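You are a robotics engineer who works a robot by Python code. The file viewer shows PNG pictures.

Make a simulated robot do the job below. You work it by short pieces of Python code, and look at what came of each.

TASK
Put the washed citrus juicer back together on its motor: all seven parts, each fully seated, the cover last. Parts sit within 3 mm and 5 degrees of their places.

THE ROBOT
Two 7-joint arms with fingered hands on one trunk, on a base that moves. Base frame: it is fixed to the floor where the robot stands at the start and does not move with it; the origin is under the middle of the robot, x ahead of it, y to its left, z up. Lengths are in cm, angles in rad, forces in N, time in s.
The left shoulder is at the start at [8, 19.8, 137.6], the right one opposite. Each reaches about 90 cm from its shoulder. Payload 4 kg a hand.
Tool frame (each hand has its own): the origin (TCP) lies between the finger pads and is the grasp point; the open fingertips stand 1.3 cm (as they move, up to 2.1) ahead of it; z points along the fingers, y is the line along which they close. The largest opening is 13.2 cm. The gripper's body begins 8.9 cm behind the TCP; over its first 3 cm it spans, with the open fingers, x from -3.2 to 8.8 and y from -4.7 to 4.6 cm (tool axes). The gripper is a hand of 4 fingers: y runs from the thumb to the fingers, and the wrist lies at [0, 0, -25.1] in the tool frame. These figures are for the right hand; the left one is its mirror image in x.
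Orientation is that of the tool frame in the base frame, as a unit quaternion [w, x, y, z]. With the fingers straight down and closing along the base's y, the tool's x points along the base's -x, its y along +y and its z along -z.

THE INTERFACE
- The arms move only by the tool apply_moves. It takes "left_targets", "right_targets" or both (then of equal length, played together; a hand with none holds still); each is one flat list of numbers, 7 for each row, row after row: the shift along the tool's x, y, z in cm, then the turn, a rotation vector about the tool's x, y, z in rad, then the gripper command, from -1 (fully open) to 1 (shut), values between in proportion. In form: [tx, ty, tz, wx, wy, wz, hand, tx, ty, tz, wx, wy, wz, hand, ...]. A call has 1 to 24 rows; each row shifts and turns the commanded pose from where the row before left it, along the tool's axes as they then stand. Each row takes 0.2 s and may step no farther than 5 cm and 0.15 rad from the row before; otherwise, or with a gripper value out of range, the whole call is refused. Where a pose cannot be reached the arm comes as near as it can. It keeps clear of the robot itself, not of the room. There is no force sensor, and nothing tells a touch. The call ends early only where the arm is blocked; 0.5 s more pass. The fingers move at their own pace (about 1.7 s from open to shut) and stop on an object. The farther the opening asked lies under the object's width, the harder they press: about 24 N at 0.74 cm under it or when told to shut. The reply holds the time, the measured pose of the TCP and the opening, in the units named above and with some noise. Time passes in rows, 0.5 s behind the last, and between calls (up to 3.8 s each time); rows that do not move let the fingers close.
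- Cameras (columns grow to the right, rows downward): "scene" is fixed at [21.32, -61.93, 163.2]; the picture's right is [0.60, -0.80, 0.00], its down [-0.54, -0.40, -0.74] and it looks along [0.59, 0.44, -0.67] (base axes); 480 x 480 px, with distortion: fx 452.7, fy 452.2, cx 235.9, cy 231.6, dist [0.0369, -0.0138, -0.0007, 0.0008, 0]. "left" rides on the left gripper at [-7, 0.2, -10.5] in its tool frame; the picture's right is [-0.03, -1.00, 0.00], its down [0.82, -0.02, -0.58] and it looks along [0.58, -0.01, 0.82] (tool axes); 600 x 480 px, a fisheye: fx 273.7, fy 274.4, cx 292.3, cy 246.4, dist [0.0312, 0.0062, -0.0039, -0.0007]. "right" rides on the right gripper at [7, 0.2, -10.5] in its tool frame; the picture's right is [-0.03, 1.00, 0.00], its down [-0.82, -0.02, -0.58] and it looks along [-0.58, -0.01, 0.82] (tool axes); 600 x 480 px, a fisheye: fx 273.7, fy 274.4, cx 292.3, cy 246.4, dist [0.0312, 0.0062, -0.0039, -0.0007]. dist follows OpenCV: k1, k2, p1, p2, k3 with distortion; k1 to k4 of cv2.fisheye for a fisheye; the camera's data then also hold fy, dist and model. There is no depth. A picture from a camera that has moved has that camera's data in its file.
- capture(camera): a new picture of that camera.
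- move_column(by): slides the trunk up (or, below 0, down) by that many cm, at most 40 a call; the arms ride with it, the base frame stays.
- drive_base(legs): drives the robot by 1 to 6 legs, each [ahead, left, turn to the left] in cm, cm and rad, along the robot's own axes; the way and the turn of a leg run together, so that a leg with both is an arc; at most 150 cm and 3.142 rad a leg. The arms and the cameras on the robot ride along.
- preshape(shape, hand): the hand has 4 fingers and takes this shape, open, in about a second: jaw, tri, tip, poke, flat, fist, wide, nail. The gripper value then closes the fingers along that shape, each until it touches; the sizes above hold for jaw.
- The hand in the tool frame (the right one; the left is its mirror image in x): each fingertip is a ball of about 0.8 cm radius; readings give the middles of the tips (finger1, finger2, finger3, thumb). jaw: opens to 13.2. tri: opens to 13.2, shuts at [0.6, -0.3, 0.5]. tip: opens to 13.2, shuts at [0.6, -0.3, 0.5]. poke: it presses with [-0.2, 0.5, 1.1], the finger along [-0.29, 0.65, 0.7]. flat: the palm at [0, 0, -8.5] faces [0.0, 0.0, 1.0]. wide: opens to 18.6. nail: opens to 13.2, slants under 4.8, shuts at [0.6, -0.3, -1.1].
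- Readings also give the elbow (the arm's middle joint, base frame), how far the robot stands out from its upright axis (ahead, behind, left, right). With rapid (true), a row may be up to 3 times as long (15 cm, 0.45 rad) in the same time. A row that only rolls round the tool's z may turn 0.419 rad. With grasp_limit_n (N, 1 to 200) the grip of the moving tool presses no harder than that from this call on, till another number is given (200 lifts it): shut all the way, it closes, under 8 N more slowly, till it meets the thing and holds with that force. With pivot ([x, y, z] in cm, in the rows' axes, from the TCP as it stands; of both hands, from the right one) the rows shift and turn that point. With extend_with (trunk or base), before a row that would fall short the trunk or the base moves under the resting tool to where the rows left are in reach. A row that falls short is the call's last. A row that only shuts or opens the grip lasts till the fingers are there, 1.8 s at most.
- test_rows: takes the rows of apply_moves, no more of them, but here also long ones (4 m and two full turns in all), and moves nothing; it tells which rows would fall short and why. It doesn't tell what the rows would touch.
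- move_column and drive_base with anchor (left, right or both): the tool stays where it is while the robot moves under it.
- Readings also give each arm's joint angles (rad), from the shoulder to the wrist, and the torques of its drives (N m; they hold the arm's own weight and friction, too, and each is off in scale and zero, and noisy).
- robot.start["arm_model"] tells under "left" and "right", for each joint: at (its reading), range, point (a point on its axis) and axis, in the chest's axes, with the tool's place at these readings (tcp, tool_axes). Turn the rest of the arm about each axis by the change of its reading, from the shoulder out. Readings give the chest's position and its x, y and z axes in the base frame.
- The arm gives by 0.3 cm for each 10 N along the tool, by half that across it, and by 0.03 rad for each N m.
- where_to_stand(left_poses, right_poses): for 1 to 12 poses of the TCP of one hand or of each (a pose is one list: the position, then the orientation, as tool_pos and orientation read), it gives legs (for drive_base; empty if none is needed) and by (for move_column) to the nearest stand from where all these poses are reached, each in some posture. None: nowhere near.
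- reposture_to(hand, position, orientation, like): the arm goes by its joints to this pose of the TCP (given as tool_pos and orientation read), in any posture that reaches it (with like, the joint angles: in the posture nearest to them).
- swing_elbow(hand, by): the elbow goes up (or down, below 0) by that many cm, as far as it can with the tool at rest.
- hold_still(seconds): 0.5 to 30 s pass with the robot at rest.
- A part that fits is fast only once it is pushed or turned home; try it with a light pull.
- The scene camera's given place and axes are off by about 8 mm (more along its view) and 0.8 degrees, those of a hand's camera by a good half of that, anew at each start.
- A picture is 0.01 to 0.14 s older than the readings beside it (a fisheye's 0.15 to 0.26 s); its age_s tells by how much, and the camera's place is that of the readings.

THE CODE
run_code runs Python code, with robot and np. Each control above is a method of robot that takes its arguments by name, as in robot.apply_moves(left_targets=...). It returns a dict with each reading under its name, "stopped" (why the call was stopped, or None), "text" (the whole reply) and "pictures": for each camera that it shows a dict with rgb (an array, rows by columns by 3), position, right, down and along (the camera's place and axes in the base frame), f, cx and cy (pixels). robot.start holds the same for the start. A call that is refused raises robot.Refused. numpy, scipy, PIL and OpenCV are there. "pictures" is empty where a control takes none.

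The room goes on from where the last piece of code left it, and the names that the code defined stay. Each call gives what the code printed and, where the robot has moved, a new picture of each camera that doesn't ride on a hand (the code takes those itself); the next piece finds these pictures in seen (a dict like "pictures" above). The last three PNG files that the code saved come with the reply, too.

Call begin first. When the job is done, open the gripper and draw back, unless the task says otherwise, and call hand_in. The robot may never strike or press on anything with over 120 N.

Request:
begin()

```text
The code runs in /workdir/runs/start0.
t: 0.0
left_tool_pos: [51.52, 12.22, 98.79]
left_orientation: [0.0, 0.0, 1.0, 0.0]
left_gripper_width: 13.19
left_shape: jaw
left_fingertips: [[-1.77, 7.36, 0.56], [1.78, 7.41, 0.49], [1.79, -7.39, 0.45], [-1.8, -7.41, 0.54]]
left_joint angles: [-0.173, -0.117, 1.164, 0.913, 2.107, 2.564, -2.433]
left_joint torques: [-0.66, 11.19, 12.43, 6.52, -0.16, 0.04, 0.1]
left_elbow: [22.08, 17.55, 115.65]
right_tool_pos: [36.45, -27.74, 98.62]
right_orientation: [-0.001, 0.0, 1.0, 0.001]
right_gripper_width: 13.2
right_shape: jaw
right_fingertips: [[1.83, 7.4, 0.47], [-1.77, 7.38, 0.51], [-1.84, -7.37, 0.53], [1.75, -7.39, 0.46]]
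right_joint angles: [0.276, -0.731, 1.295, 1.492, 1.864, 2.841, 0.017]
right_joint torques: [-0.29, 4.52, 11.49, 5.65, -0.07, 0.01, 0.12]
right_elbow: [8.53, -20.02, 112.82]
trunk travel left (down, up): [-78.5, 5.5]
robot x, y, heading: [0.27, 0.01, 0.001]
stands out: [61.0, 27.5, 27.6, 36.1]
chest position: [0.22, -0.01, 137.56]
chest axes: [[1.0, 0.0, -0.0017], [0.0, 1.0, 0.0003], [0.0017, -0.0003, 1.0]]
at 0 s; pictures: scene
```

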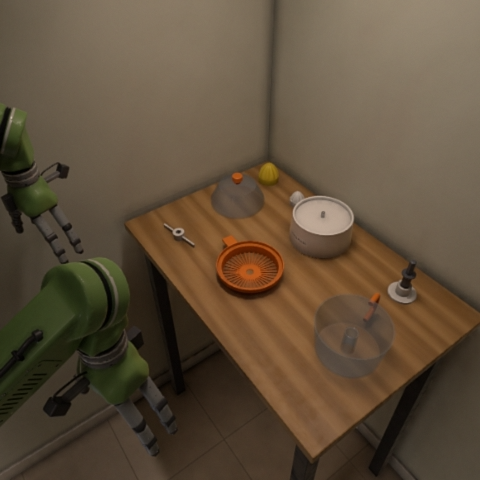

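```python
import json, os
from PIL import Image
print(robot.start.keys())
for k,v in robot.start.items():
    if k not in ('pictures','text'): print(k, v)
for k,p in robot.start['pictures'].items():
    print(k,{a:b for a,b in p.items() if a!='rgb'})
im=Image.fromarray(robot.start['pictures']['scene']['rgb'])
im.crop((120,140,480,420)).resize((1440,1120),Image.LANCZOS).save('a.png')
print([m for m in dir(robot) if not m.startswith('_')])
```

```text
dict_keys(['stopped', 'text', 't', 'left_tool_pos', 'left_orientation', 'left_gripper_width', 'left_shape', 'left_fingertips', 'left_joint angles', 'left_joint torques', 'left_elbow', 'right_tool_pos', 'right_orientation', 'right_gripper_width', 'right_shape', 'right_fingertips', 'right_joint angles', 'right_joint torques', 'right_elbow', 'trunk travel left (down, up)', 'robot x, y, heading', 'stands out', 'chest position', 'chest axes', 'pictures', 'arm_model'])
stopped None
t 0.0
left_tool_pos [51.52, 12.22, 98.79]
left_orientation [0.0, 0.0, 1.0, 0.0]
left_gripper_width 13.19
left_shape jaw
left_fingertips [[-1.77, 7.36, 0.56], [1.78, 7.41, 0.49], [1.79, -7.39, 0.45], [-1.8, -7.41, 0.54]]
left_joint angles [-0.173, -0.117, 1.164, 0.913, 2.107, 2.564, -2.433]
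left_joint torques [-0.66, 11.19, 12.43, 6.52, -0.16, 0.04, 0.1]
left_elbow [22.08, 17.55, 115.65]
right_tool_pos [36.45, -27.74, 98.62]
right_orientation [-0.001, 0.0, 1.0, 0.001]
right_gripper_width 13.2
right_shape jaw
right_fingertips [[1.83, 7.4, 0.47], [-1.77, 7.38, 0.51], [-1.84, -7.37, 0.53], [1.75, -7.39, 0.46]]
right_joint angles [0.276, -0.731, 1.295, 1.492, 1.864, 2.841, 0.017]
right_joint torques [-0.29, 4.52, 11.49, 5.65, -0.07, 0.01, 0.12]
right_elbow [8.53, -20.02, 112.82]
trunk travel left (down, up) [-78.5, 5.5]
robot x, y, heading [0.27, 0.01, 0.001]
stands out [61.0, 27.5, 27.6, 36.1]
chest position [0.22, -0.01, 137.56]
chest axes [[1.0, 0.0, -0.0017], [0.0, 1.0, 0.0003], [0.0017, -0.0003, 1.0]]
arm_model {'left': {'at': [-0.17261, -0.11624, 1.16396, 0.91211, 2.10696, 2.56424, -2.43281], 'range': [[-1.8675, 1.8675], [-1.15192, 2.16421], [-0.45379, 1.65806], [0.03491, 2.56563], [-2.86234, 2.86234], [-2.86234, 2.86234], [-3.00197, 3.00197]], 'point': [[7.76, 19.8, 10.03], [7.77, 19.8, 0.02], [5.88, 20.13, -16.66], [22.0, 17.32, -21.9], [32.24, 15.53, -21.52], [51.14, 12.24, -13.61], [51.16, 12.23, -20.61]], 'axis': [[-0.0017, 0.0003, 1.0], [-0.1717, -0.9852, 0.0], [-0.1717, -0.9852, 0.0], [-0.1717, -0.9852, 0.0], [-0.9109, 0.1587, -0.3809], [-0.659, 0.5638, 0.4978], [-0.0029, 0.0008, 1.0]], 'slides': [False, False, False, False, False, False, False], 'tcp': [51.21, 12.22, -38.75], 'tool_axes': [[-1.0, -0.0003, -0.0028], [-0.0003, 1.0, -0.0008], [0.0029, -0.0008, -1.0]]}, 'right': {'at': [0.27541, -0.73147, 1.29538, 1.49261, 1.86436, 2.84175, 0.01798], 'range': [[-1.8675, 1.8675], [-1.15192, 2.16421], [-0.45379, 1.65806], [0.03491, 2.56563], [-2.86234, 2.86234], [-2.86234, 2.86234], [-3.00197, 3.00197]], 'point': [[7.76, -19.7, 10.04], [7.77, -19.71, 0.03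], [-3.0, -16.66, -12.48], [8.59, -19.93, -24.73], [18.51, -22.74, -23.34], [36.15, -27.73, -13.63], [36.17, -27.73, -20.63]], 'axis': [[0.0017, -0.0003, -1.0], [-0.272, -0.9623, -0.0001], [-0.272, -0.9623, -0.0001], [-0.272, -0.9623, -0.0001], [0.8503, -0.2404, 0.4683], [0.8669, 0.0154, -0.4982], [0.0023, -0.0003, -1.0]], 'slides': [False, False, False, False, False, False, False], 'tcp': [36.21, -27.73, -38.76], 'tool_axes': [[-1.0, 0.0, -0.0023], [0.0, 1.0, -0.0003], [0.0023, -0.0003, -1.0]]}}
scene {'position': array([ 21.32, -61.93, 163.2 ]), 'right': array([ 0.5993, -0.8005,  0.    ]), 'down': array([-0.5367, -0.4017, -0.742 ]), 'along': array([ 0.594 ,  0.4447, -0.6704]), 'f': 452.7, 'cx': 235.9, 'cy': 231.6, 'fy': 452.2, 'dist': array([ 0.0369, -0.0138, -0.0007,  0.0008,  0.    ]), 'model': 'radial', 'age_s': 0.028}
right {'position': array([ 29.65, -27.56, 109.18]), 'right': array([ 0.0248,  0.9997, -0.001 ]), 'down': array([ 0.8177, -0.0198,  0.5753]), 'along': array([ 0.5751, -0.0151, -0.8179]), 'f': 273.7, 'cx': 292.3, 'cy': 246.4, 'fy': 274.4, 'dist': array([ 0.0312,  0.0062, -0.0039, -0.0007]), 'model': 'fisheye', 'age_s': 0.211}
left {'position': array([ 58.52,  12.42, 109.17]), 'right': array([ 2.470e-02, -9.997e-01, -7.000e-04]), 'down': array([-0.8162, -0.0205,  0.5774]), 'along': array([-0.5772, -0.0136, -0.8165]), 'f': 273.7, 'cx': 292.3, 'cy': 246.4, 'fy': 274.4, 'dist': array([ 0.0312,  0.0062, -0.0039, -0.0007]), 'model': 'fisheye', 'age_s': 0.188}
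['Refused', 'start']
at 0 s; pictures: a.png
```

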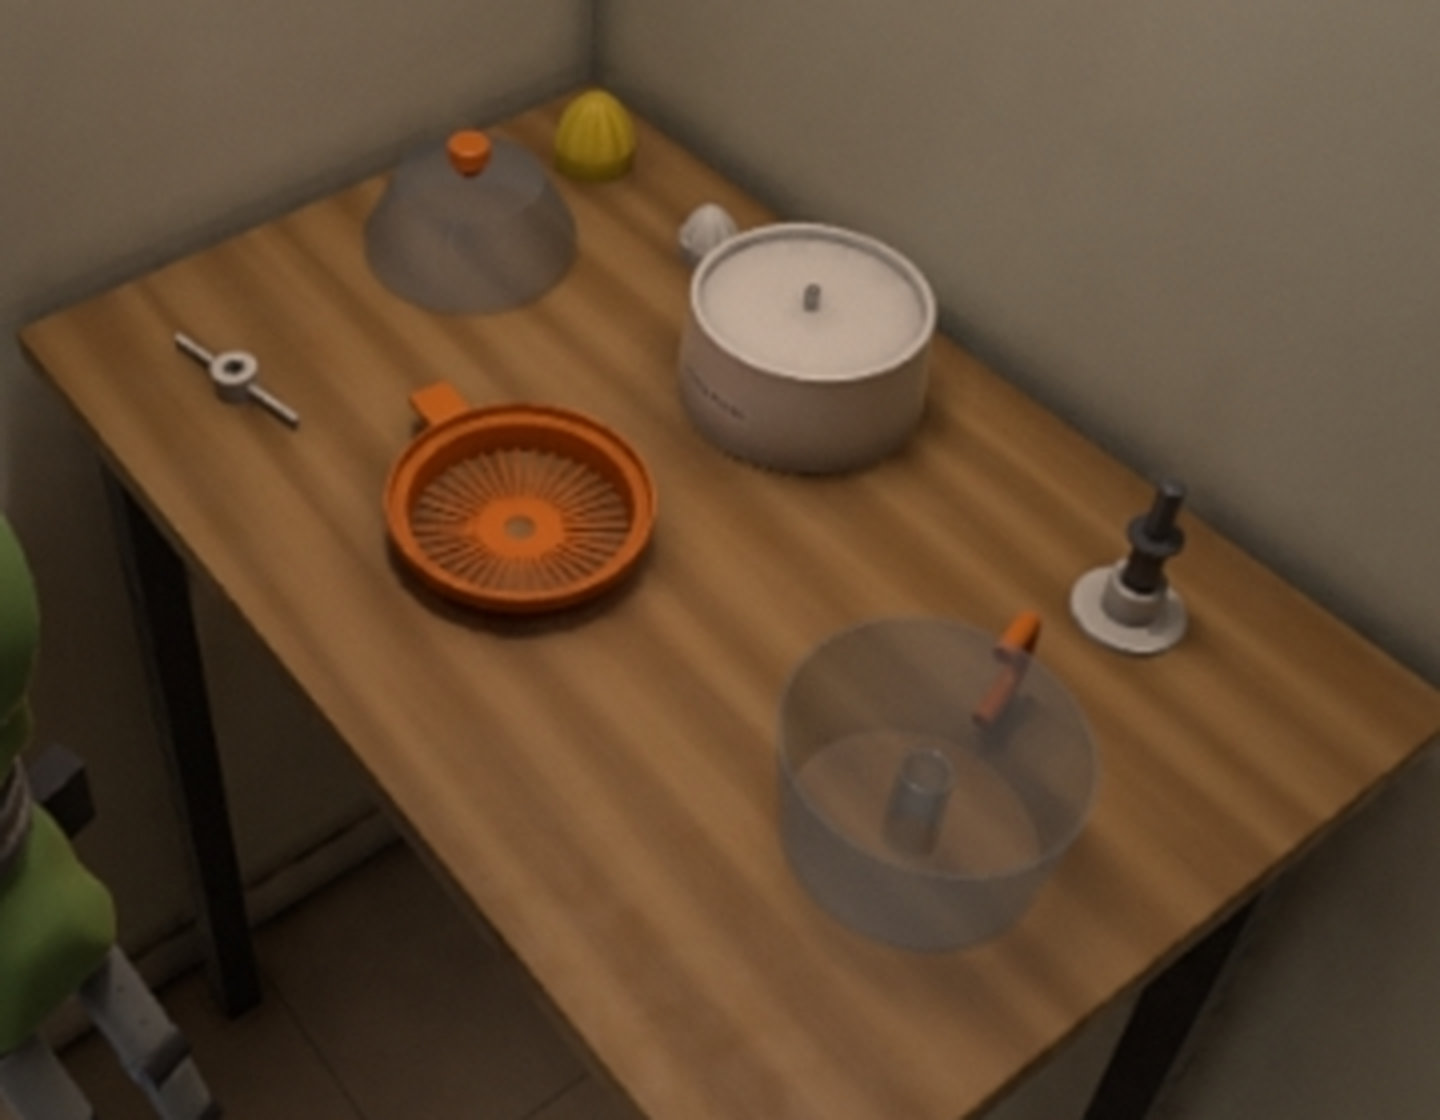

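```python
import cv2, time
from scipy.spatial.transform import Rotation as Rot
from scipy.optimize import least_squares
np.set_printoptions(precision=3,suppress=True)
def Rq(q): return Rot.from_quat([q[1],q[2],q[3],q[0]]).as_matrix()
def qR(R):
    q=Rot.from_matrix(R).as_quat(); return [q[3],q[0],q[1],q[2]]
def camR(p): return np.array([p['right'],p['down'],p['along']]).T
def ray(p,uv):
    uv=np.array(uv,float).reshape(-1,1,2)
    K=np.array([[p['f'],0,p['cx']],[0,p['fy'],p['cy']],[0,0,1]])
    if p['model']=='fisheye': n=cv2.fisheye.undistortPoints(uv,K,np.array(p['dist']))
    else: n=cv2.undistortPoints(uv,K,np.array(p['dist']))
    n=n.reshape(-1,2); d=np.c_[n,np.ones(len(n))]@camR(p).T
    return d/np.linalg.norm(d,axis=1,keepdims=True)
def proj(p,X):
    X=np.array(X,float).reshape(-1,3)
    c=(X-p['position'])@camR(p)
    if p['model']=='fisheye':
        r=np.hypot(c[:,0],c[:,1]); th=np.arctan2(r,c[:,2]); k=p['dist']
        td=th*(1+k[0]*th**2+k[1]*th**4+k[2]*th**6+k[3]*th**8)
        s=td/np.maximum(r,1e-9)
        return np.c_[p['cx']+p['f']*c[:,0]*s,p['cy']+p['fy']*c[:,1]*s]
    K=np.array([[p['f'],0,p['cx']],[0,p['fy'],p['cy']],[0,0,1]])
    return cv2.projectPoints(c,np.zeros(3),np.zeros(3),K,np.array(p['dist']))[0].reshape(-1,2)
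def onz(p,uv,z):
    d=ray(p,uv); t=(z-p['position'][2])/d[:,2]
    return p['position']+d*t[:,None]
def tri(obs):
    A=np.zeros((3,3));b=np.zeros(3)
    for p,uv in obs:
        d=ray(p,uv)[0];M=np.eye(3)-np.outer(d,d);A+=M;b+=M@p['position']
    X=np.linalg.solve(A,b)
    return X,[np.round(proj(p,X)[0]-uv,1) for p,uv in obs]
def save(p,name,box=None,s=2,gain=1.0):
    a=p['rgb'] if isinstance(p,dict) else p
    if gain!=1: a=np.clip(255*(a/255.)**(1/gain),0,255).astype(np.uint8)
    im=Image.fromarray(a)
    if box: im=im.crop(box)
    im.resize((int(im.width*s),int(im.height*s)),Image.BICUBIC).save(name)
S0=robot.start['pictures']['scene']
save(robot.start['pictures']['right'],'r.png',s=1.5);save(robot.start['pictures']['left'],'l.png',s=1.5)
for z in (70,75,80):
    print(z,onz(S0,[(125,224),(265,163),(479,318),(312,457)],z))
```

```text
70 [[ 85.967  29.744  70.   ]
 [140.537  13.93   70.   ]
 [114.502 -68.406  70.   ]
 [ 59.815 -51.79   70.   ]]
75 [[ 82.499  24.826  75.   ]
 [134.141   9.86   75.   ]
 [109.503 -68.058  75.   ]
 [ 57.75  -52.334  75.   ]]
80 [[ 79.031  19.908  80.   ]
 [127.745   5.79   80.   ]
 [104.504 -67.711  80.   ]
 [ 55.684 -52.878  80.   ]]
at 0 s; pictures: r.png, l.png
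```

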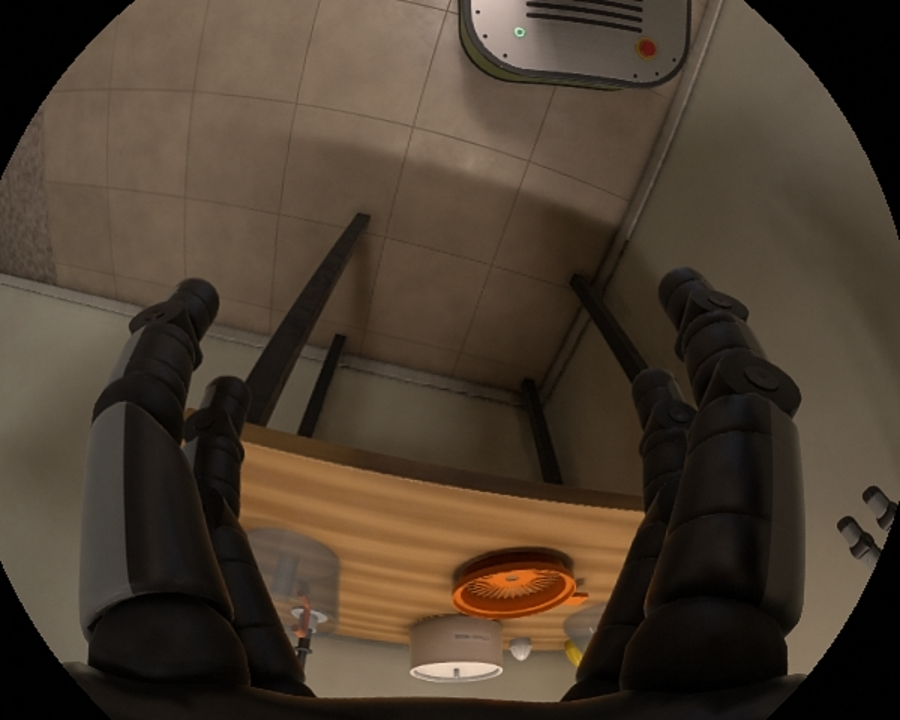

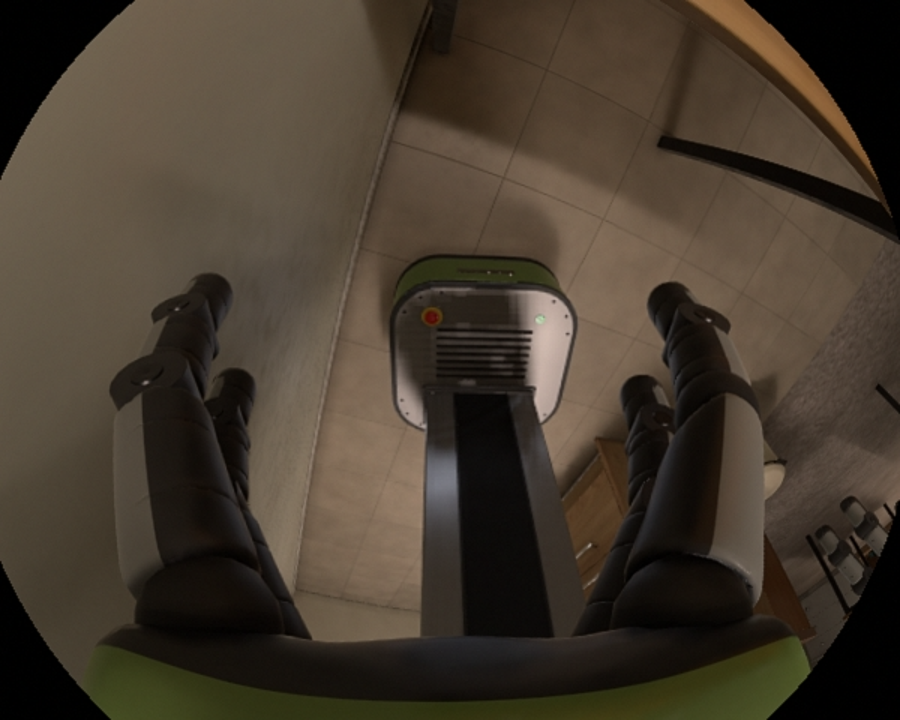

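```python
R0=robot.start['pictures']['right']
def U(u,v,s,box=(0,0)): return np.array([(u+.5)/s-.5+box[0],(v+.5)/s-.5+box[1]])
b=(120,140)
print('shaft',tri([(S0,U(812,287,4,b)),(R0,U(457,670,1.5))]))
print('strainer hole',tri([(S0,U(519,527,4,b)),(R0,U(512,578,1.5))]))
print('legs',onz(R0,[U(362,216,1.5),U(577,277,1.5),U(341,337,1.5),U(528,381,1.5)],0))
print('wall left',onz(R0,[U(718,5,1.5),U(622,235,1.5),U(535,400,1.5)],0))
L0=robot.start['pictures']['left']
print('wall left',onz(L0,[U(400,120,1.5),U(335,350,1.5),U(299,590,1.5)],0))
print('wall back',onz(R0,[U(20,285,1.5),U(230,340,1.5),U(480,390,1.5)],0))
save(R0,'r.png',(140,260,480,480),4,1.3)
```

```text
shaft (array([104.849, -26.49 ,  90.648]), [array([-0.4, -0.6]), array([-0.6, -0.4])])
strainer hole (array([ 83.201, -19.241,  82.968]), [array([-1.4, -1.9]), array([-2.4, -1.3])])
legs [[ 55.509 -48.931   0.   ]
 [ 74.215  11.779   0.   ]
 [ 93.121 -59.894   0.   ]
 [111.715   0.338   0.   ]]
wall left [[ -9.821  47.454   0.   ]
 [ 60.691  23.974   0.   ]
 [120.074   3.746   0.   ]]
wall left [[  56.737   22.052    0.   ]
 [ -11.707   44.093    0.   ]
 [-196.58    97.509    0.   ]]
wall back [[  60.366 -198.328    0.   ]
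 [  92.537  -99.2      0.   ]
 [ 115.059  -15.826    0.   ]]
at 0 s; pictures: r.png
```

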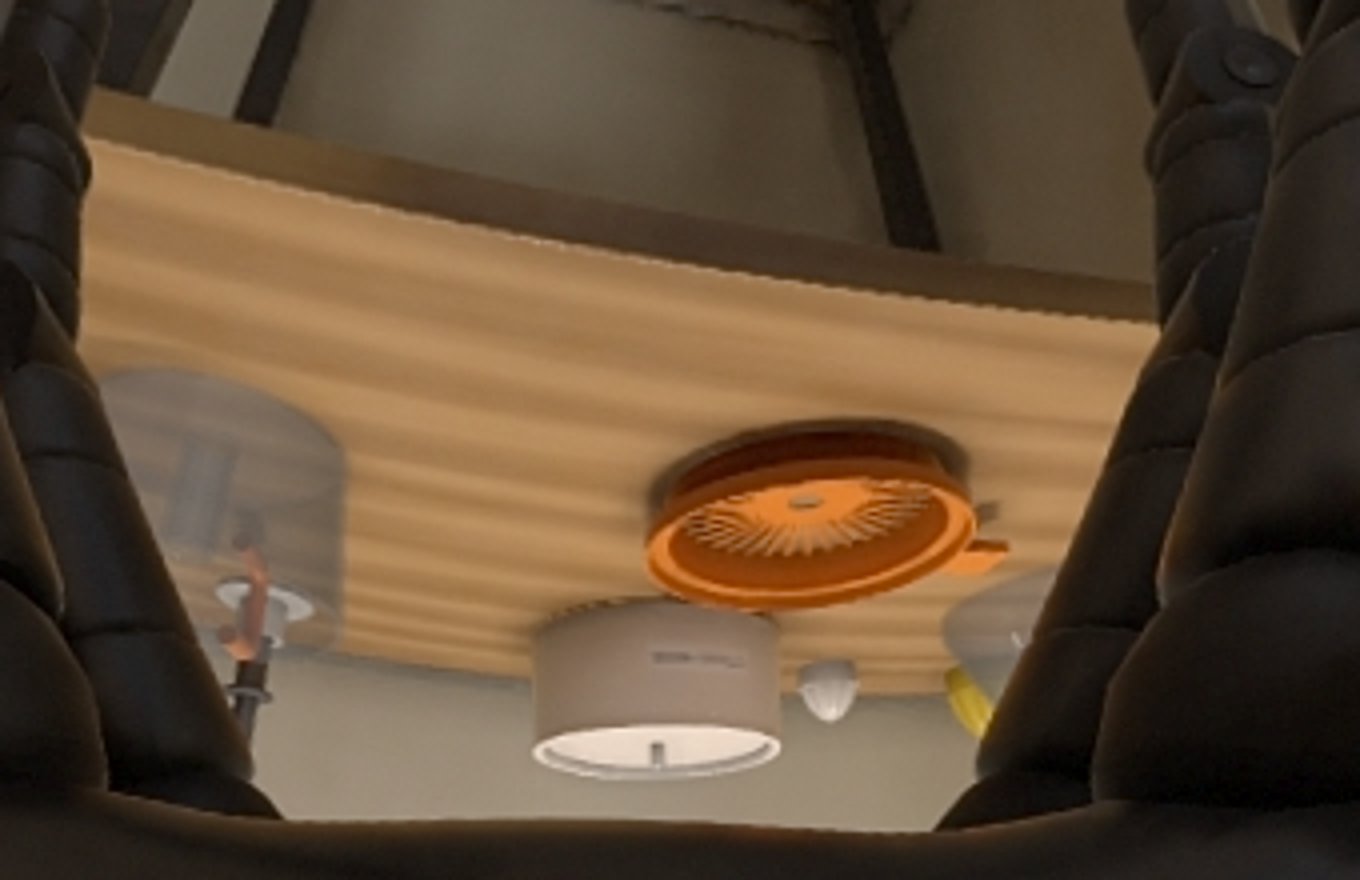

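```python
print('base front floor',onz(L0,[U(480,257,1.5),U(420,260,1.5),U(545,265,1.5)],3))
for z in (15,20,25,30): print(z,onz(L0,[U(480,283,1.5),U(391,340,1.5),U(577,330,1.5)],z), tri([(L0,U(431,317,1.5)),(R0,U(647,48,1.5))])[0])
last=robot.start
GR={'left':-1.0,'right':-1.0}
def upd(r):
    global last
    last=r
    if r.get('stopped'): print('STOPPED:',r['stopped'])
    return r
def pose(h): return np.array(last[h+'_tool_pos'],float),Rq(last[h+'_orientation'])
def mkrows(p0,R0_,p1,R1,g0,g1,step=3.0,astep=0.12,n=None):
    rv=Rot.from_matrix(R0_.T@R1).as_rotvec()
    if n is None: n=max(1,int(np.ceil(np.linalg.norm(p1-p0)/step)),int(np.ceil(np.linalg.norm(rv)/astep)))
    rows=[];Rc=R0_.copy()
    for i in range(n):
        d=Rc.T@((p1-p0)/n)
        rows.append([*d,*(rv/n),g1]);Rc=Rc@Rot.from_rotvec(rv/n).as_matrix()
    return rows
def play(h,rows,**kw):
    for i in range(0,len(rows),24):
        r=upd(robot.apply_moves(**{h+'_targets':[float(x) for row in rows[i:i+24] for x in row]},**kw))
        if r.get('stopped'): break
    return r
def st(h):
    p,R=pose(h); print(h,'pos',p,'z',R[:,2],'y',R[:,1],'w',last[h+'_gripper_width'],'q',last[h+'_joint angles'],'t',last['t'])
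def go(h,p1=None,R1=None,g=None,step=3.0,astep=0.12,quiet=False,**kw):
    p0,R0_=pose(h)
    p1=p0 if p1 is None else np.array(p1,float); R1=R0_ if R1 is None else R1
    if g is not None: GR[h]=g
    r=play(h,mkrows(p0,R0_,p1,R1,GR[h],GR[h],step,astep),**kw)
    p,R=pose(h)
    if not quiet: print(h,'at',p,'err',p-p1,'rot err',Rot.from_matrix(R@R1.T).as_rotvec(),'w',last[h+'_gripper_width'])
    return r
def test(h,p1,R1):
    p0,R0_=pose(h)
    rows=mkrows(p0,R0_,np.array(p1,float),R1,GR[h],GR[h],4.5,0.14)
    if len(rows)>24: rows=mkrows(p0,R0_,np.array(p1,float),R1,GR[h],GR[h],n=24)
    r=robot.test_rows(**{h+'_targets':[float(x) for row in rows for x in row]}); print(r['text'])
Rdown=np.diag([-1.,1,-1])
def Rz(a): return Rot.from_rotvec([0,0,a]).as_matrix()
r=go('right',pose('right')[0]+[0,0,14])
print(r['text']); print(r['pictures'].keys())
r=go('left',pose('left')[0]+[-12,0,14])
st('left');st('right')
```

```text
base front floor [[ 21.116   0.376   3.   ]
 [ 19.763  16.623   3.   ]
 [ 19.774 -17.988   3.   ]]
15 [[ 18.512   1.259  15.   ]
 [  1.422  23.905  15.   ]
 [  6.152 -26.476  15.   ]] [13.272 13.418 24.684]
20 [[ 20.636   1.852  20.   ]
 [  4.453  23.295  20.   ]
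 [  8.933 -24.41   20.   ]] [13.272 13.418 24.684]
25 [[ 22.76    2.445  25.   ]
 [  7.485  22.686  25.   ]
 [ 11.713 -22.345  25.   ]] [13.272 13.418 24.684]
30 [[ 24.884   3.037  30.   ]
 [ 10.517  22.076  30.   ]
 [ 14.494 -20.28   30.   ]] [13.272 13.418 24.684]
right at [ 36.41 -27.75  98.65] err [ -0.04  -0.01 -13.97] rot err [0. 0. 0.] w 13.2
t: 0.8
left_tool_pos: [51.49, 12.21, 98.82]
left_orientation: [0.0, 0.0, 1.0, 0.0]
left_gripper_width: 13.19
left_shape: jaw
left_fingertips: [[-1.77, 7.36, 0.56], [1.78, 7.41, 0.49], [1.79, -7.39, 0.45], [-1.8, -7.41, 0.54]]
left_joint angles: [-0.173, -0.117, 1.166, 0.911, 2.105, 2.567, -2.435]
left_joint torques: [-0.45, 11.31, 12.5, 6.53, -0.15, 0.06, 0.09]
left_elbow: [22.08, 17.55, 115.65]
right_tool_pos: [36.41, -27.75, 98.65]
right_orientation: [-0.001, 0.0, 1.0, 0.001]
right_gripper_width: 13.2
right_shape: jaw
right_fingertips: [[1.83, 7.4, 0.47], [-1.77, 7.38, 0.51], [-1.84, -7.37, 0.53], [1.75, -7.39, 0.46]]
right_joint angles: [0.276, -0.735, 1.3, 1.491, 1.862, 2.843, 0.016]
right_joint torques: [0.01, 4.53, 11.4, 5.37, -0.1, -0.07, 0.15]
right_elbow: [8.78, -20.01, 112.96]
right hand out of reach, approached as far as the arm can: row 1 (row 1: the arm would meet the robot's body; short by 2.8 cm and 0.0 rad)
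right joints allow a turn about the tool's z of: [2.967, 0.0]
trunk travel left (down, up): [-78.5, 5.5]
robot x, y, heading: [0.27, 0.01, 0.001]
stands out: [61.0, 27.5, 27.6, 36.1]
chest position: [0.22, -0.01, 137.56]
chest axes: [[1.0, 0.0, -0.0017], [0.0, 1.0, 0.0003], [0.0017, -0.0003, 1.0]]
dict_keys([])
left at [ 45.4   12.21 105.9 ] err [ 5.91  0.   -6.92] rot err [ 0.    -0.008  0.   ] w 13.19
left pos [ 45.4   12.21 105.9 ] z [ 0.008  0.    -1.   ] y [0. 1. 0.] w 13.19 q [-0.199, -0.463, 1.59, 0.935, 1.876, 2.829, -2.637] t 2.1
right pos [ 36.46 -27.8   98.81] z [-0.002  0.002 -1.   ] y [0.    1.    0.002] w 13.2 q [0.274, -0.696, 1.216, 1.527, 1.892, 2.812, 0.047] t 2.1
at 2 s; pictures: scene
```

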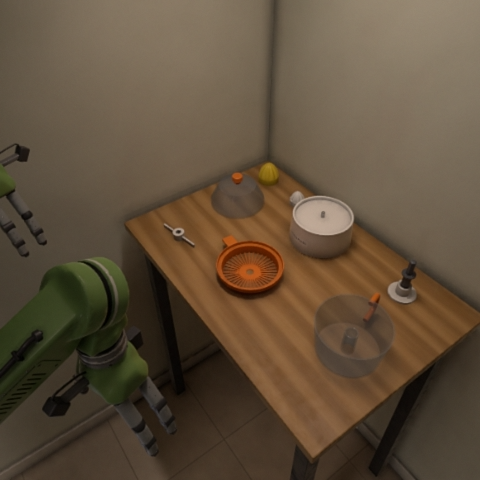

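```python
AM=robot.start['arm_model']
def fk(h,q,pts=False):
    m=AM[h];R=np.eye(3);t=np.zeros(3);P=[]
    for i in range(7):
        a=np.array(m['axis'][i]);a=a/np.linalg.norm(a);p=np.array(m['point'][i])
        P.append(R@p+t)
        Ri=Rot.from_rotvec(a*(q[i]-m['at'][i])).as_matrix()
        t=t+R@(p-Ri@p);R=R@Ri
    out=(R@np.array(m['tcp'])+t,R@np.array(m['tool_axes']).T)
    return out+(np.array(P),) if pts else out
def ik(h,p,R,q0,w=0.02):
    lo,hi=np.array(AM[h]['range']).T
    q0=np.clip(q0,lo+0.02,hi-0.02)
    def f(q):
        pp,RR=fk(h,q); return np.r_[pp-p,30*Rot.from_matrix(RR@R.T).as_rotvec(),w*(q-q0)]
    s=least_squares(f,q0,bounds=(lo+0.01,hi-0.01),max_nfev=60)
    return s.x,np.linalg.norm(s.fun[:6])
def play(h,rows,**kw):
    for i in range(0,len(rows),24):
        r=upd(robot.apply_moves(**{h+'_targets':[float(x) for row in rows[i:i+24] for x in row]},**kw))
        bad=[l for l in r['text'].split('\n') if 'reach' in l or 'block' in l or 'short' in l]
        if bad: print('!!',bad)
        if r.get('stopped') or bad: break
    return r
print(fk('left',last['left_joint angles']))
q0=np.array(robot.start['right_joint angles'])
for z in (-15,-20,-25,-30,-35,-40,-45,-50,-55):
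    s=''
    for x in range(30,80,5):
        q,e=ik('right',np.array([x,-20,z]),Rdown,q0); s+=' %5.1f'%e
    print(z,s)
```

```text
(array([ 45.13 ,  12.267, -32.817]), array([[-1.   , -0.   ,  0.011],
       [-0.   ,  1.   , -0.002],
       [-0.011, -0.002, -1.   ]]))
-15   14.4  13.3  13.6  12.4   7.2   3.0   1.1   0.0   0.0   2.5
-20   11.0   9.8  10.1   9.0   5.4   0.8   0.0   0.0   0.0   2.1
-25    7.6   6.4   6.6   5.5   2.7   0.0   0.0   0.0   0.0   2.0
-30    4.2   3.0   2.9   1.8   0.0   0.0   0.0   0.0   0.0   2.1
-35    0.5   0.0   0.0   0.0   0.0   0.0   0.0   0.0   0.0   2.5
-40    0.0   0.0   0.0   0.0   0.0   0.0   0.0   0.0   0.0   3.2
-45    0.0   0.0   0.0   0.0   0.0   0.0   0.0   0.0   0.5   4.3
-50    0.0   0.0   0.0   0.0   0.0   0.0   0.0   0.0   1.9   5.6
-55    0.0   0.0   0.0   0.0   0.0   0.0   0.0   0.0   3.5   7.2
at 2 s; pictures: none, as the robot has not moved
```

```python
r=upd(robot.move_column(by=5))
r=upd(robot.drive_base(legs=[[0,0,-0.31],[28,2,0]]))
print(r['text'])
def cap(c):
    r=robot.capture(camera=c); upd(r) if 'left_tool_pos' in r else None
    return r['pictures'][c]
r=robot.capture(camera='right'); print(r.keys()); print(r['text'])
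P=r['pictures']['right']; save(P,'r.png',s=2,gain=1.3)
```

```text
t: 7.0
left_tool_pos: [74.38, -9.09, 110.02]
left_orientation: [0.003, 0.154, 0.988, -0.001]
left_gripper_width: 13.19
left_shape: jaw
left_fingertips: [[-1.77, 7.36, 0.56], [1.78, 7.41, 0.49], [1.79, -7.39, 0.45], [-1.8, -7.41, 0.54]]
left_joint angles: [-0.199, -0.468, 1.607, 0.918, 1.887, 2.817, -2.625]
left_joint torques: [-0.84, 7.88, 12.68, 6.55, -0.24, 0.16, 0.04]
left_elbow: [48.81, 5.3, 124.48]
right_tool_pos: [53.67, -44.39, 102.82]
right_orientation: [-0.002, 0.155, 0.988, 0.001]
right_gripper_width: 13.2
right_shape: jaw
right_fingertips: [[1.83, 7.4, 0.47], [-1.77, 7.38, 0.51], [-1.84, -7.37, 0.53], [1.75, -7.39, 0.46]]
right_joint angles: [0.274, -0.696, 1.218, 1.527, 1.885, 2.819, 0.04]
right_joint torques: [0.3, 4.38, 10.98, 6.21, -0.08, -0.01, 0.09]
right_elbow: [29.5, -28.49, 117.58]
trunk travel left (down, up): [-83.9, 0.1]
robot x, y, heading: [27.6, -6.55, -0.312]
stands out: [55.0, 27.5, 27.7, 36.1]
chest position: [27.66, -6.7, 142.93]
chest axes: [[0.9518, -0.3066, -0.0026], [0.3066, 0.9518, 0.0003], [0.0024, -0.0011, 1.0]]
dict_keys(['stopped', 'text', 'taken', 'pictures'])
taken
at 7 s; pictures: scene, r.png
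```

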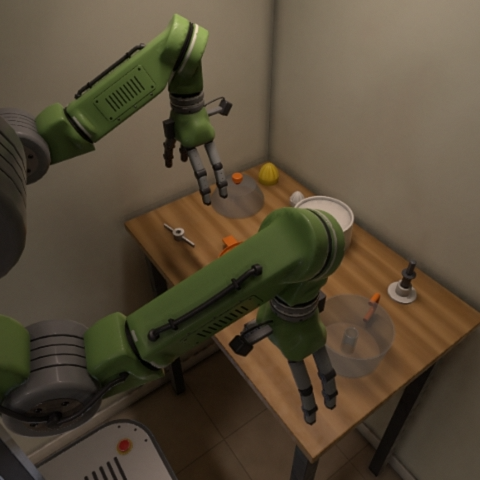

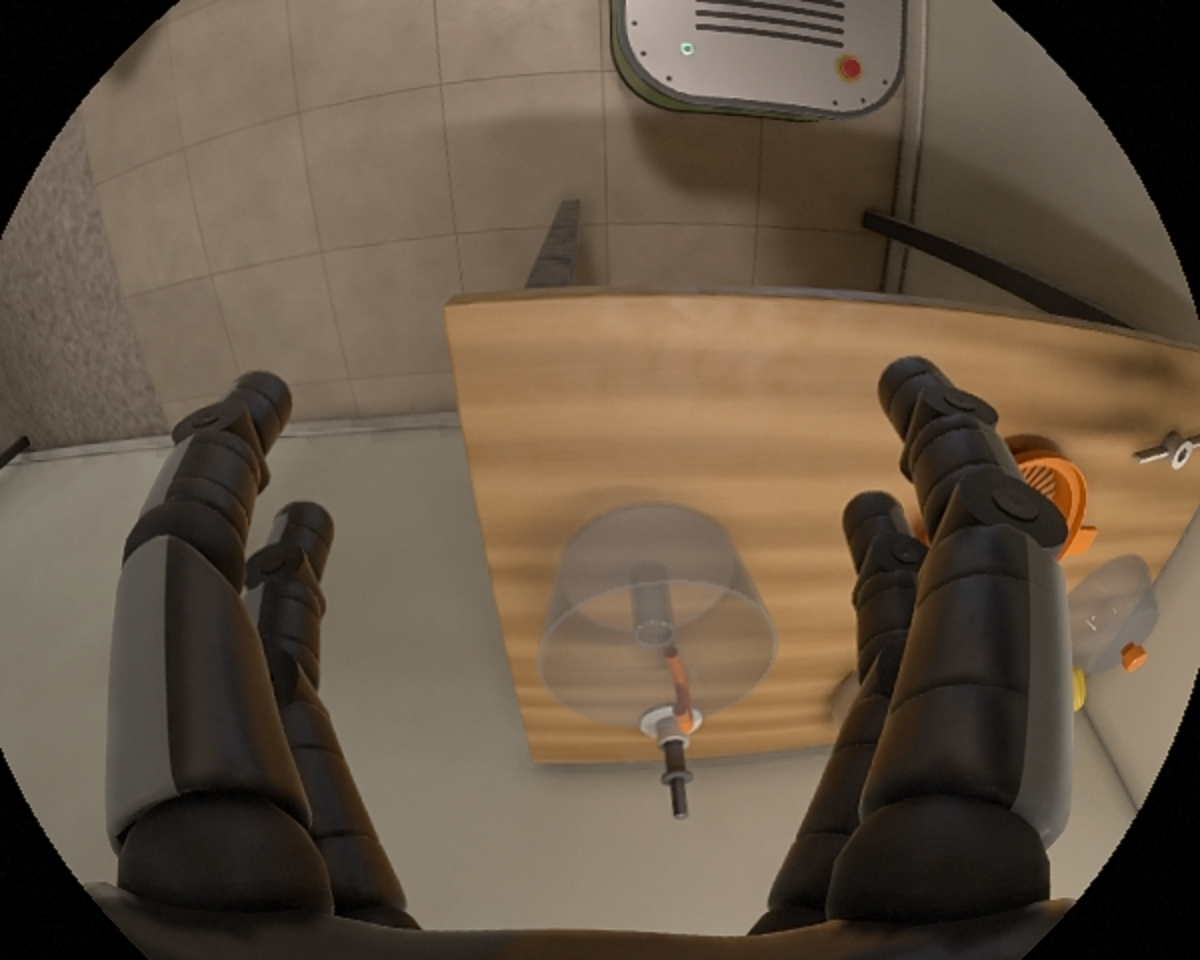

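```python
TH=-0.31; W=Rz(-TH)   # base -> table axes
def pose(h): return W@np.array(last[h+'_tool_pos'],float),W@Rq(last[h+'_orientation'])
def toT(p):
    p=dict(p)
    for k in ('position','right','down','along'): p[k]=W@np.array(p[k],float)
    return p
PICS=[]
def cap(c,name=None):
    r=robot.capture(camera=c); p=toT(r['pictures'][c]); p['cam']=c
    if c!='scene': p['tool']=pose(c)
    p['id']=len(PICS); p['stand']=tuple(last['robot x, y, heading']); PICS.append(p)
    Image.fromarray(p['rgb']).save('/tmp/pic%03d.png'%p['id'])
    return p
S0=toT(robot.start['pictures']['scene'])
def rob():
    x,y,h=last['robot x, y, heading']; print('robot',(W@[x,y,0])[:2],h-TH,'chest',W@np.array(last['chest position']))
r=upd(robot.drive_base(legs=[[15,4,0]])); rob(); st('left'); st('right')
P=cap('right'); save(P,'r.png',s=2,gain=1.3)
P=cap('left'); save(P,'l.png',s=2,gain=1.3)
```

```text
robot [43.101  5.847] 0.0 chest [ 43.399   5.932 143.   ]
left pos [ 88.633  18.069 110.12 ] z [ 0.006 -0.001 -1.   ] y [-0.001  1.    -0.001] w 13.19 q [-0.199, -0.468, 1.606, 0.918, 1.887, 2.817, -2.625] t 9.1
right pos [ 79.686 -21.79  103.05 ] z [-0.004  0.001 -1.   ] y [0.001 1.    0.001] w 13.2 q [0.274, -0.696, 1.218, 1.529, 1.885, 2.819, 0.04] t 9.1
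at 9 s; pictures: scene, r.png, pic001.png, l.png
```

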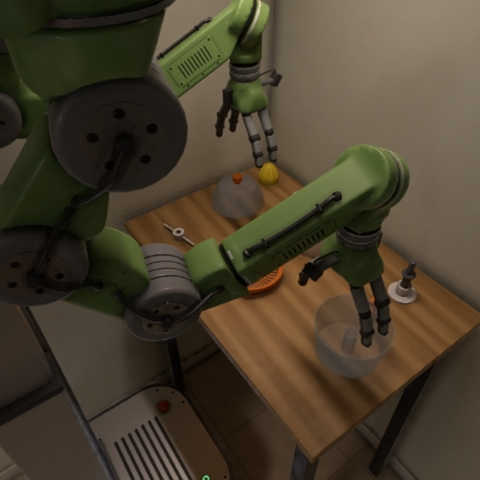

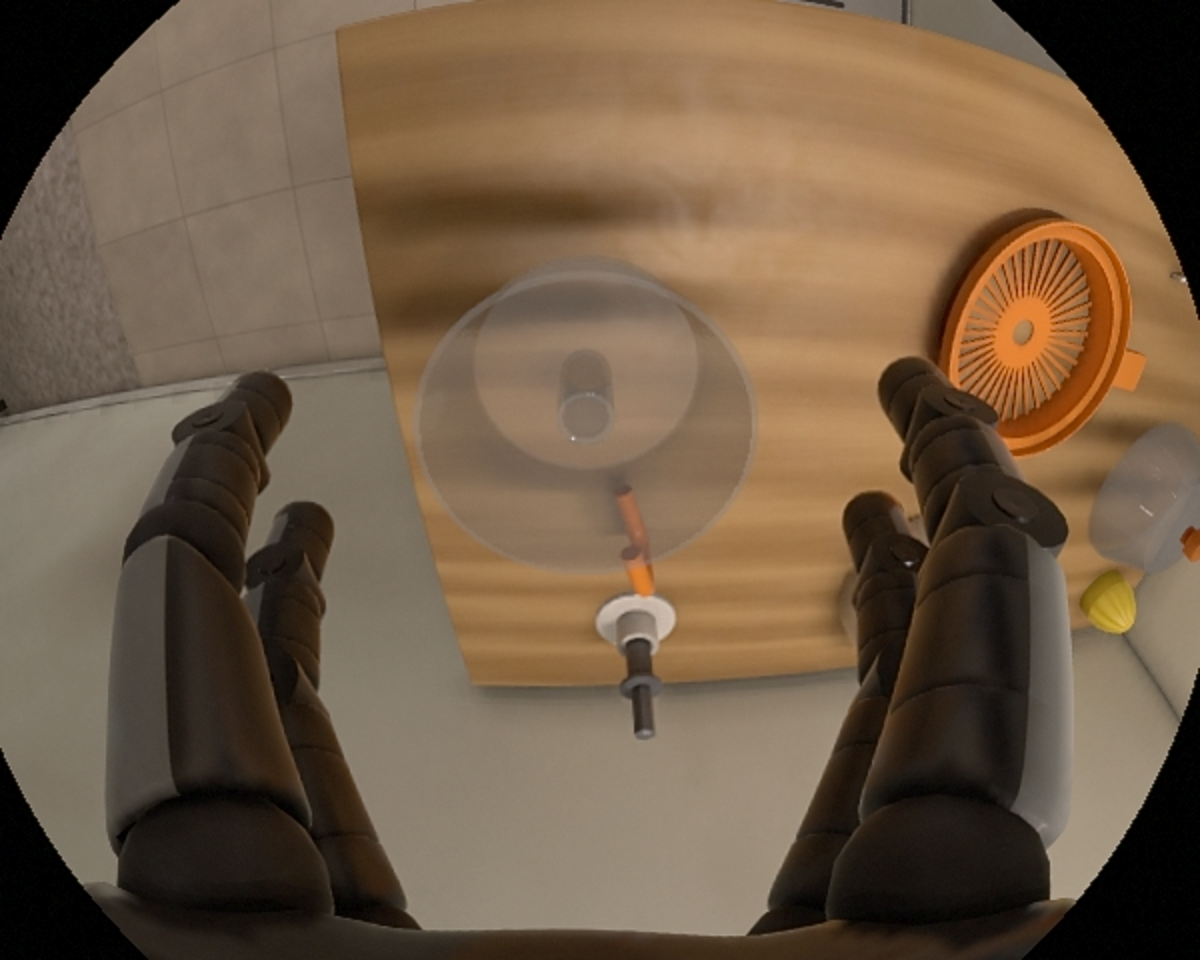

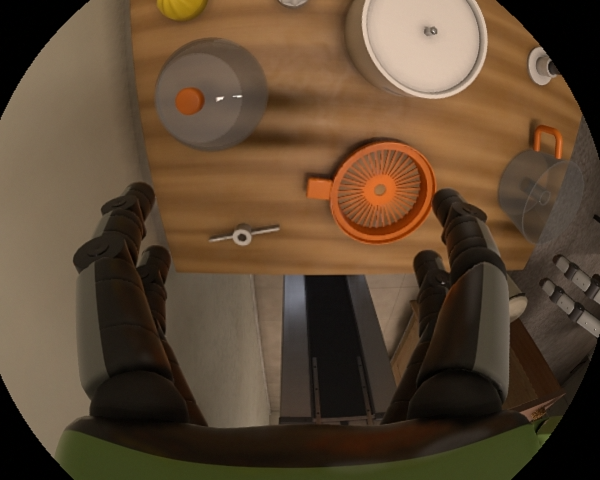

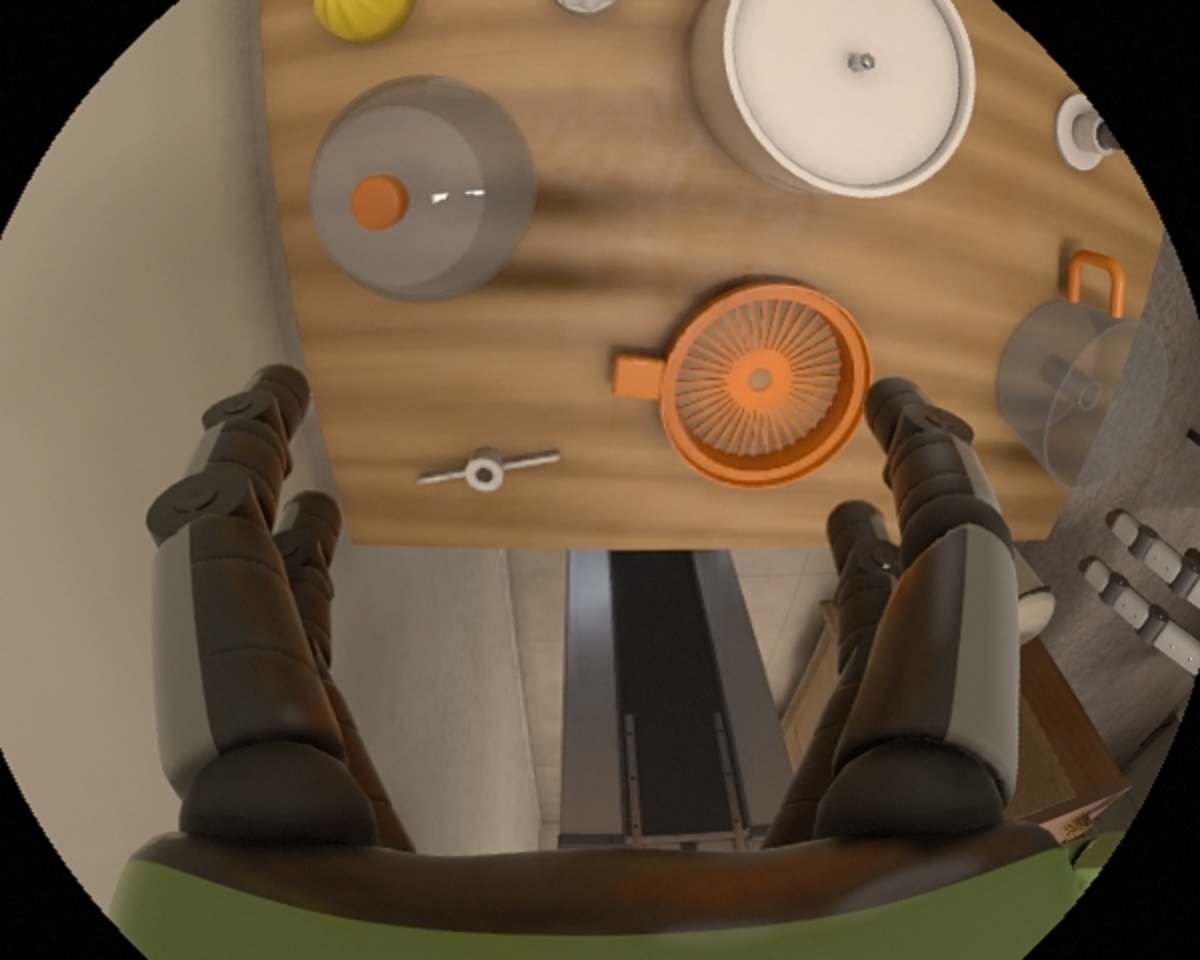

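```python
def cap(c,name=None):
    r=robot.capture(camera=c); p=toT(r['pictures'][c]); p['cam']=c
    if c!='scene': p['tool']=pose(c)
    p['id']=len(PICS); p['stand']=tuple(last['robot x, y, heading']); PICS.append(p)
    return p
Rr,Ll=PICS[0],PICS[1]
print('strainer hole',tri([(Rr,U(1022,332,2)),(Ll,U(760,379,2))]))
print('strainer hole',tri([(Rr,U(1022,332,2)),(Ll,U(760,379,2)),(S0,U(519,527,4,b))]))
print('jug tube top',tri([(Rr,U(585,416,2)),(Ll,U(1089,394,2)),(S0,U(926,772,4,b))]))
print('shaft',tri([(Ll,U(867,61,2)),(S0,U(812,289,4,b))]))
print('knob',tri([(Ll,U(377,203,2)),(S0,U(469,145,4,b))]))
print('sweeper',tri([(Ll,U(484,474,2)),(S0,U(234,367,4,b))]))
print('spindle top',tri([(Rr,U(645,735,2)),(S0,U(1172,487,4,b))]))
print('corner',tri([(Ll,U(351,543,2)),(S0,U(20,333,4,b))]))
print('corner',tri([(Rr,U(337,31,2)),(S0,(312,457))]))
print('corner',tri([(Rr,U(472,685,2)),(S0,(479.5,318))]))
print('yellow tip',tri([(Rr,U(1125,632,2)),(S0,U(597,92,4,b))]))
print('small',onz(S0,U(709,207,4,b),87))
save(Ll,'l.png',(190,205,300,265),10,1.2)
save(Rr,'r.png',(270,230,370,380),7,1.4)
```

```text
strainer hole (array([80.932,  5.565, 85.764]), [array([-2. ,  2.2]), array([-1.4,  2.3])])
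strainer hole (array([81.673,  4.923, 86.219]), [array([-4.9,  8.5]), array([ 4.6, -0.9]), array([-7.6,  0.3])])
jug tube top (array([ 85.501, -22.507,  90.435]), [array([-6.9,  9.2]), array([ 2.2, -2.5]), array([-8.6,  1.6])])
shaft (array([103.221,   4.111,  93.647]), [array([ 9.2, -9.8]), array([-5.6,  2.2])])
knob (array([94.481, 26.521, 95.987]), [array([ 8.7, -8.4]), array([-3.8, -1.6])])
sweeper (array([75.298, 24.113, 88.588]), [array([ 4.4, -4. ]), array([-2.8, -1.8])])
spindle top (array([111.303, -17.963,  91.403]), [array([-0.8, -0.7]), array([-0.2, -0.7])])
corner (array([66.806, 36.806, 86.763]), [array([ 3.2, -2.8]), array([-2. , -2.1])])
corner (array([ 66.129, -33.897,  85.885]), [array([-7.8, 10. ]), array([-7.6, -1. ])])
corner (array([117.006, -33.553,  82.948]), [array([0.6, 1.4]), array([-0.3,  1.4])])
yellow tip (array([106.687,  29.027,  92.74 ]), [array([-3.2,  7. ]), array([-4.9,  2.4])])
small [[111.571  20.044  87.   ]]
at 9 s; pictures: l.png, r.png
```

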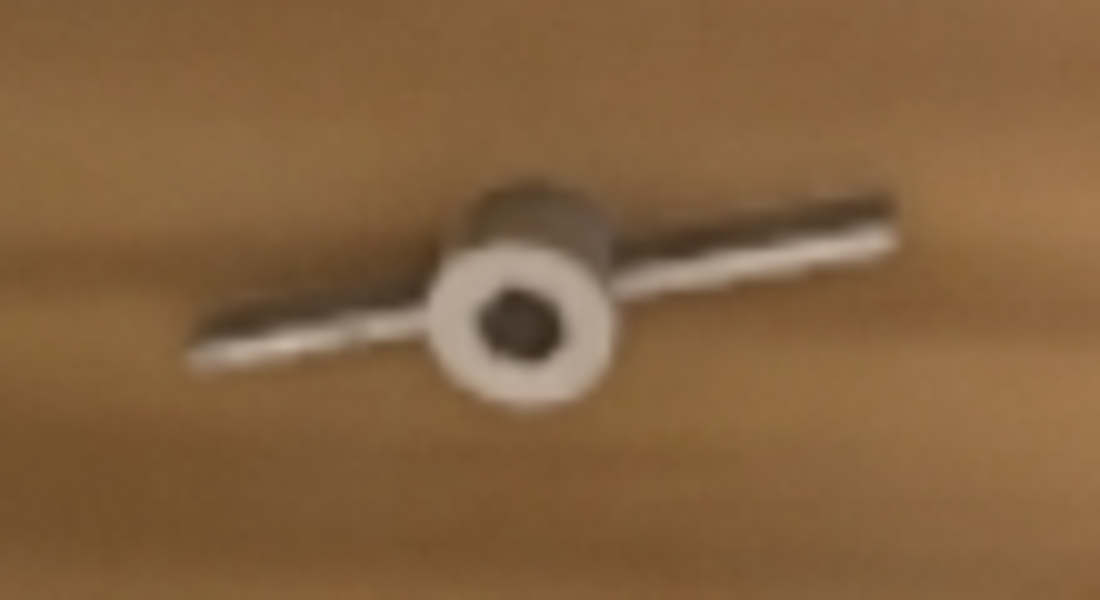

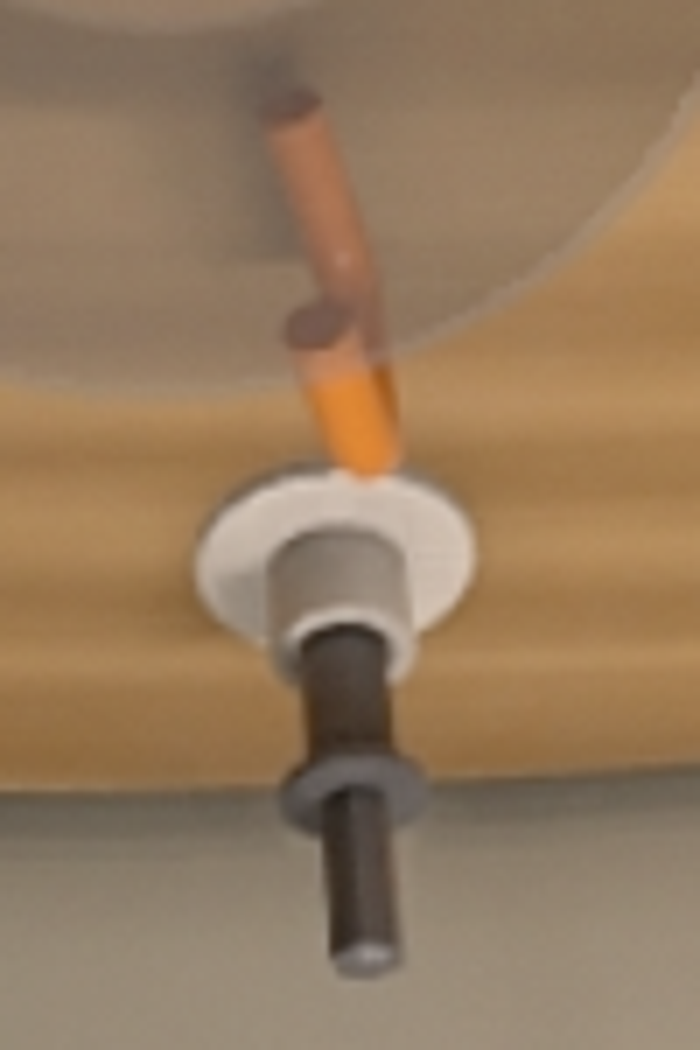

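```python
def Ry(a): return Rot.from_rotvec([0,a,0]).as_matrix()
def Rx(a): return Rot.from_rotvec([a,0,0]).as_matrix()
def D(a): return Rz(a)@Rdown
def sheet(ps,name,cols=3,s=1.0,gain=1.2):
    w,h=600,480;rows=(len(ps)+cols-1)//cols
    A=np.zeros((rows*h,cols*w,3),np.uint8)
    for i,p in enumerate(ps):
        a=p['rgb'].copy(); cv2.putText(a,str(p['id']),(5,25),0,0.8,(255,255,255),2)
        A[i//cols*h:i//cols*h+a.shape[0],i%cols*w:i%cols*w+a.shape[1]]=a
    save(A,name,s=s,gain=gain)
ps=[]
for p,a in [((98,14,108),0),((94,16,106),0.8),((88,16,104),1.57),((88,14,104),2.4),((86,14,104),3.14),((100,18,107),3.14)]:
    go('left',p,D(a),step=3,astep=0.14); ps.append(cap('left'))
st('left');rob()
sheet(ps,'l.png')
```

```text
left at [ 98.047  13.756 107.77 ] err [ 0.047 -0.244 -0.23 ] rot err [ 0.002  0.002 -0.001] w 13.19
left at [ 93.721  16.213 106.22 ] err [-0.279  0.213  0.22 ] rot err [-0.002 -0.004 -0.001] w 13.19
left at [ 87.986  16.025 104.18 ] err [-0.014  0.025  0.18 ] rot err [0.    0.    0.004] w 13.19
left at [ 87.968  14.013 103.85 ] err [-0.032  0.013 -0.15 ] rot err [ 0.     0.002 -0.003] w 13.19
left at [ 86.029  14.001 103.94 ] err [ 0.029  0.001 -0.06 ] rot err [ 0.002  0.002 -0.002] w 13.19
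left at [100.072  17.891 106.88 ] err [ 0.072 -0.109 -0.12 ] rot err [ 0.002  0.002 -0.002] w 13.19
left pos [100.072  17.891 106.88 ] z [-0.002  0.002 -1.   ] y [-0.003 -1.    -0.002] w 13.19 q [-0.155, 0.159, 1.066, 0.721, 2.128, 2.536, 0.71] t 19.9
robot [43.091  5.844] -0.0020000000000000018 chest [ 43.294   5.835 143.29 ]
at 20 s; pictures: scene, l.png
```

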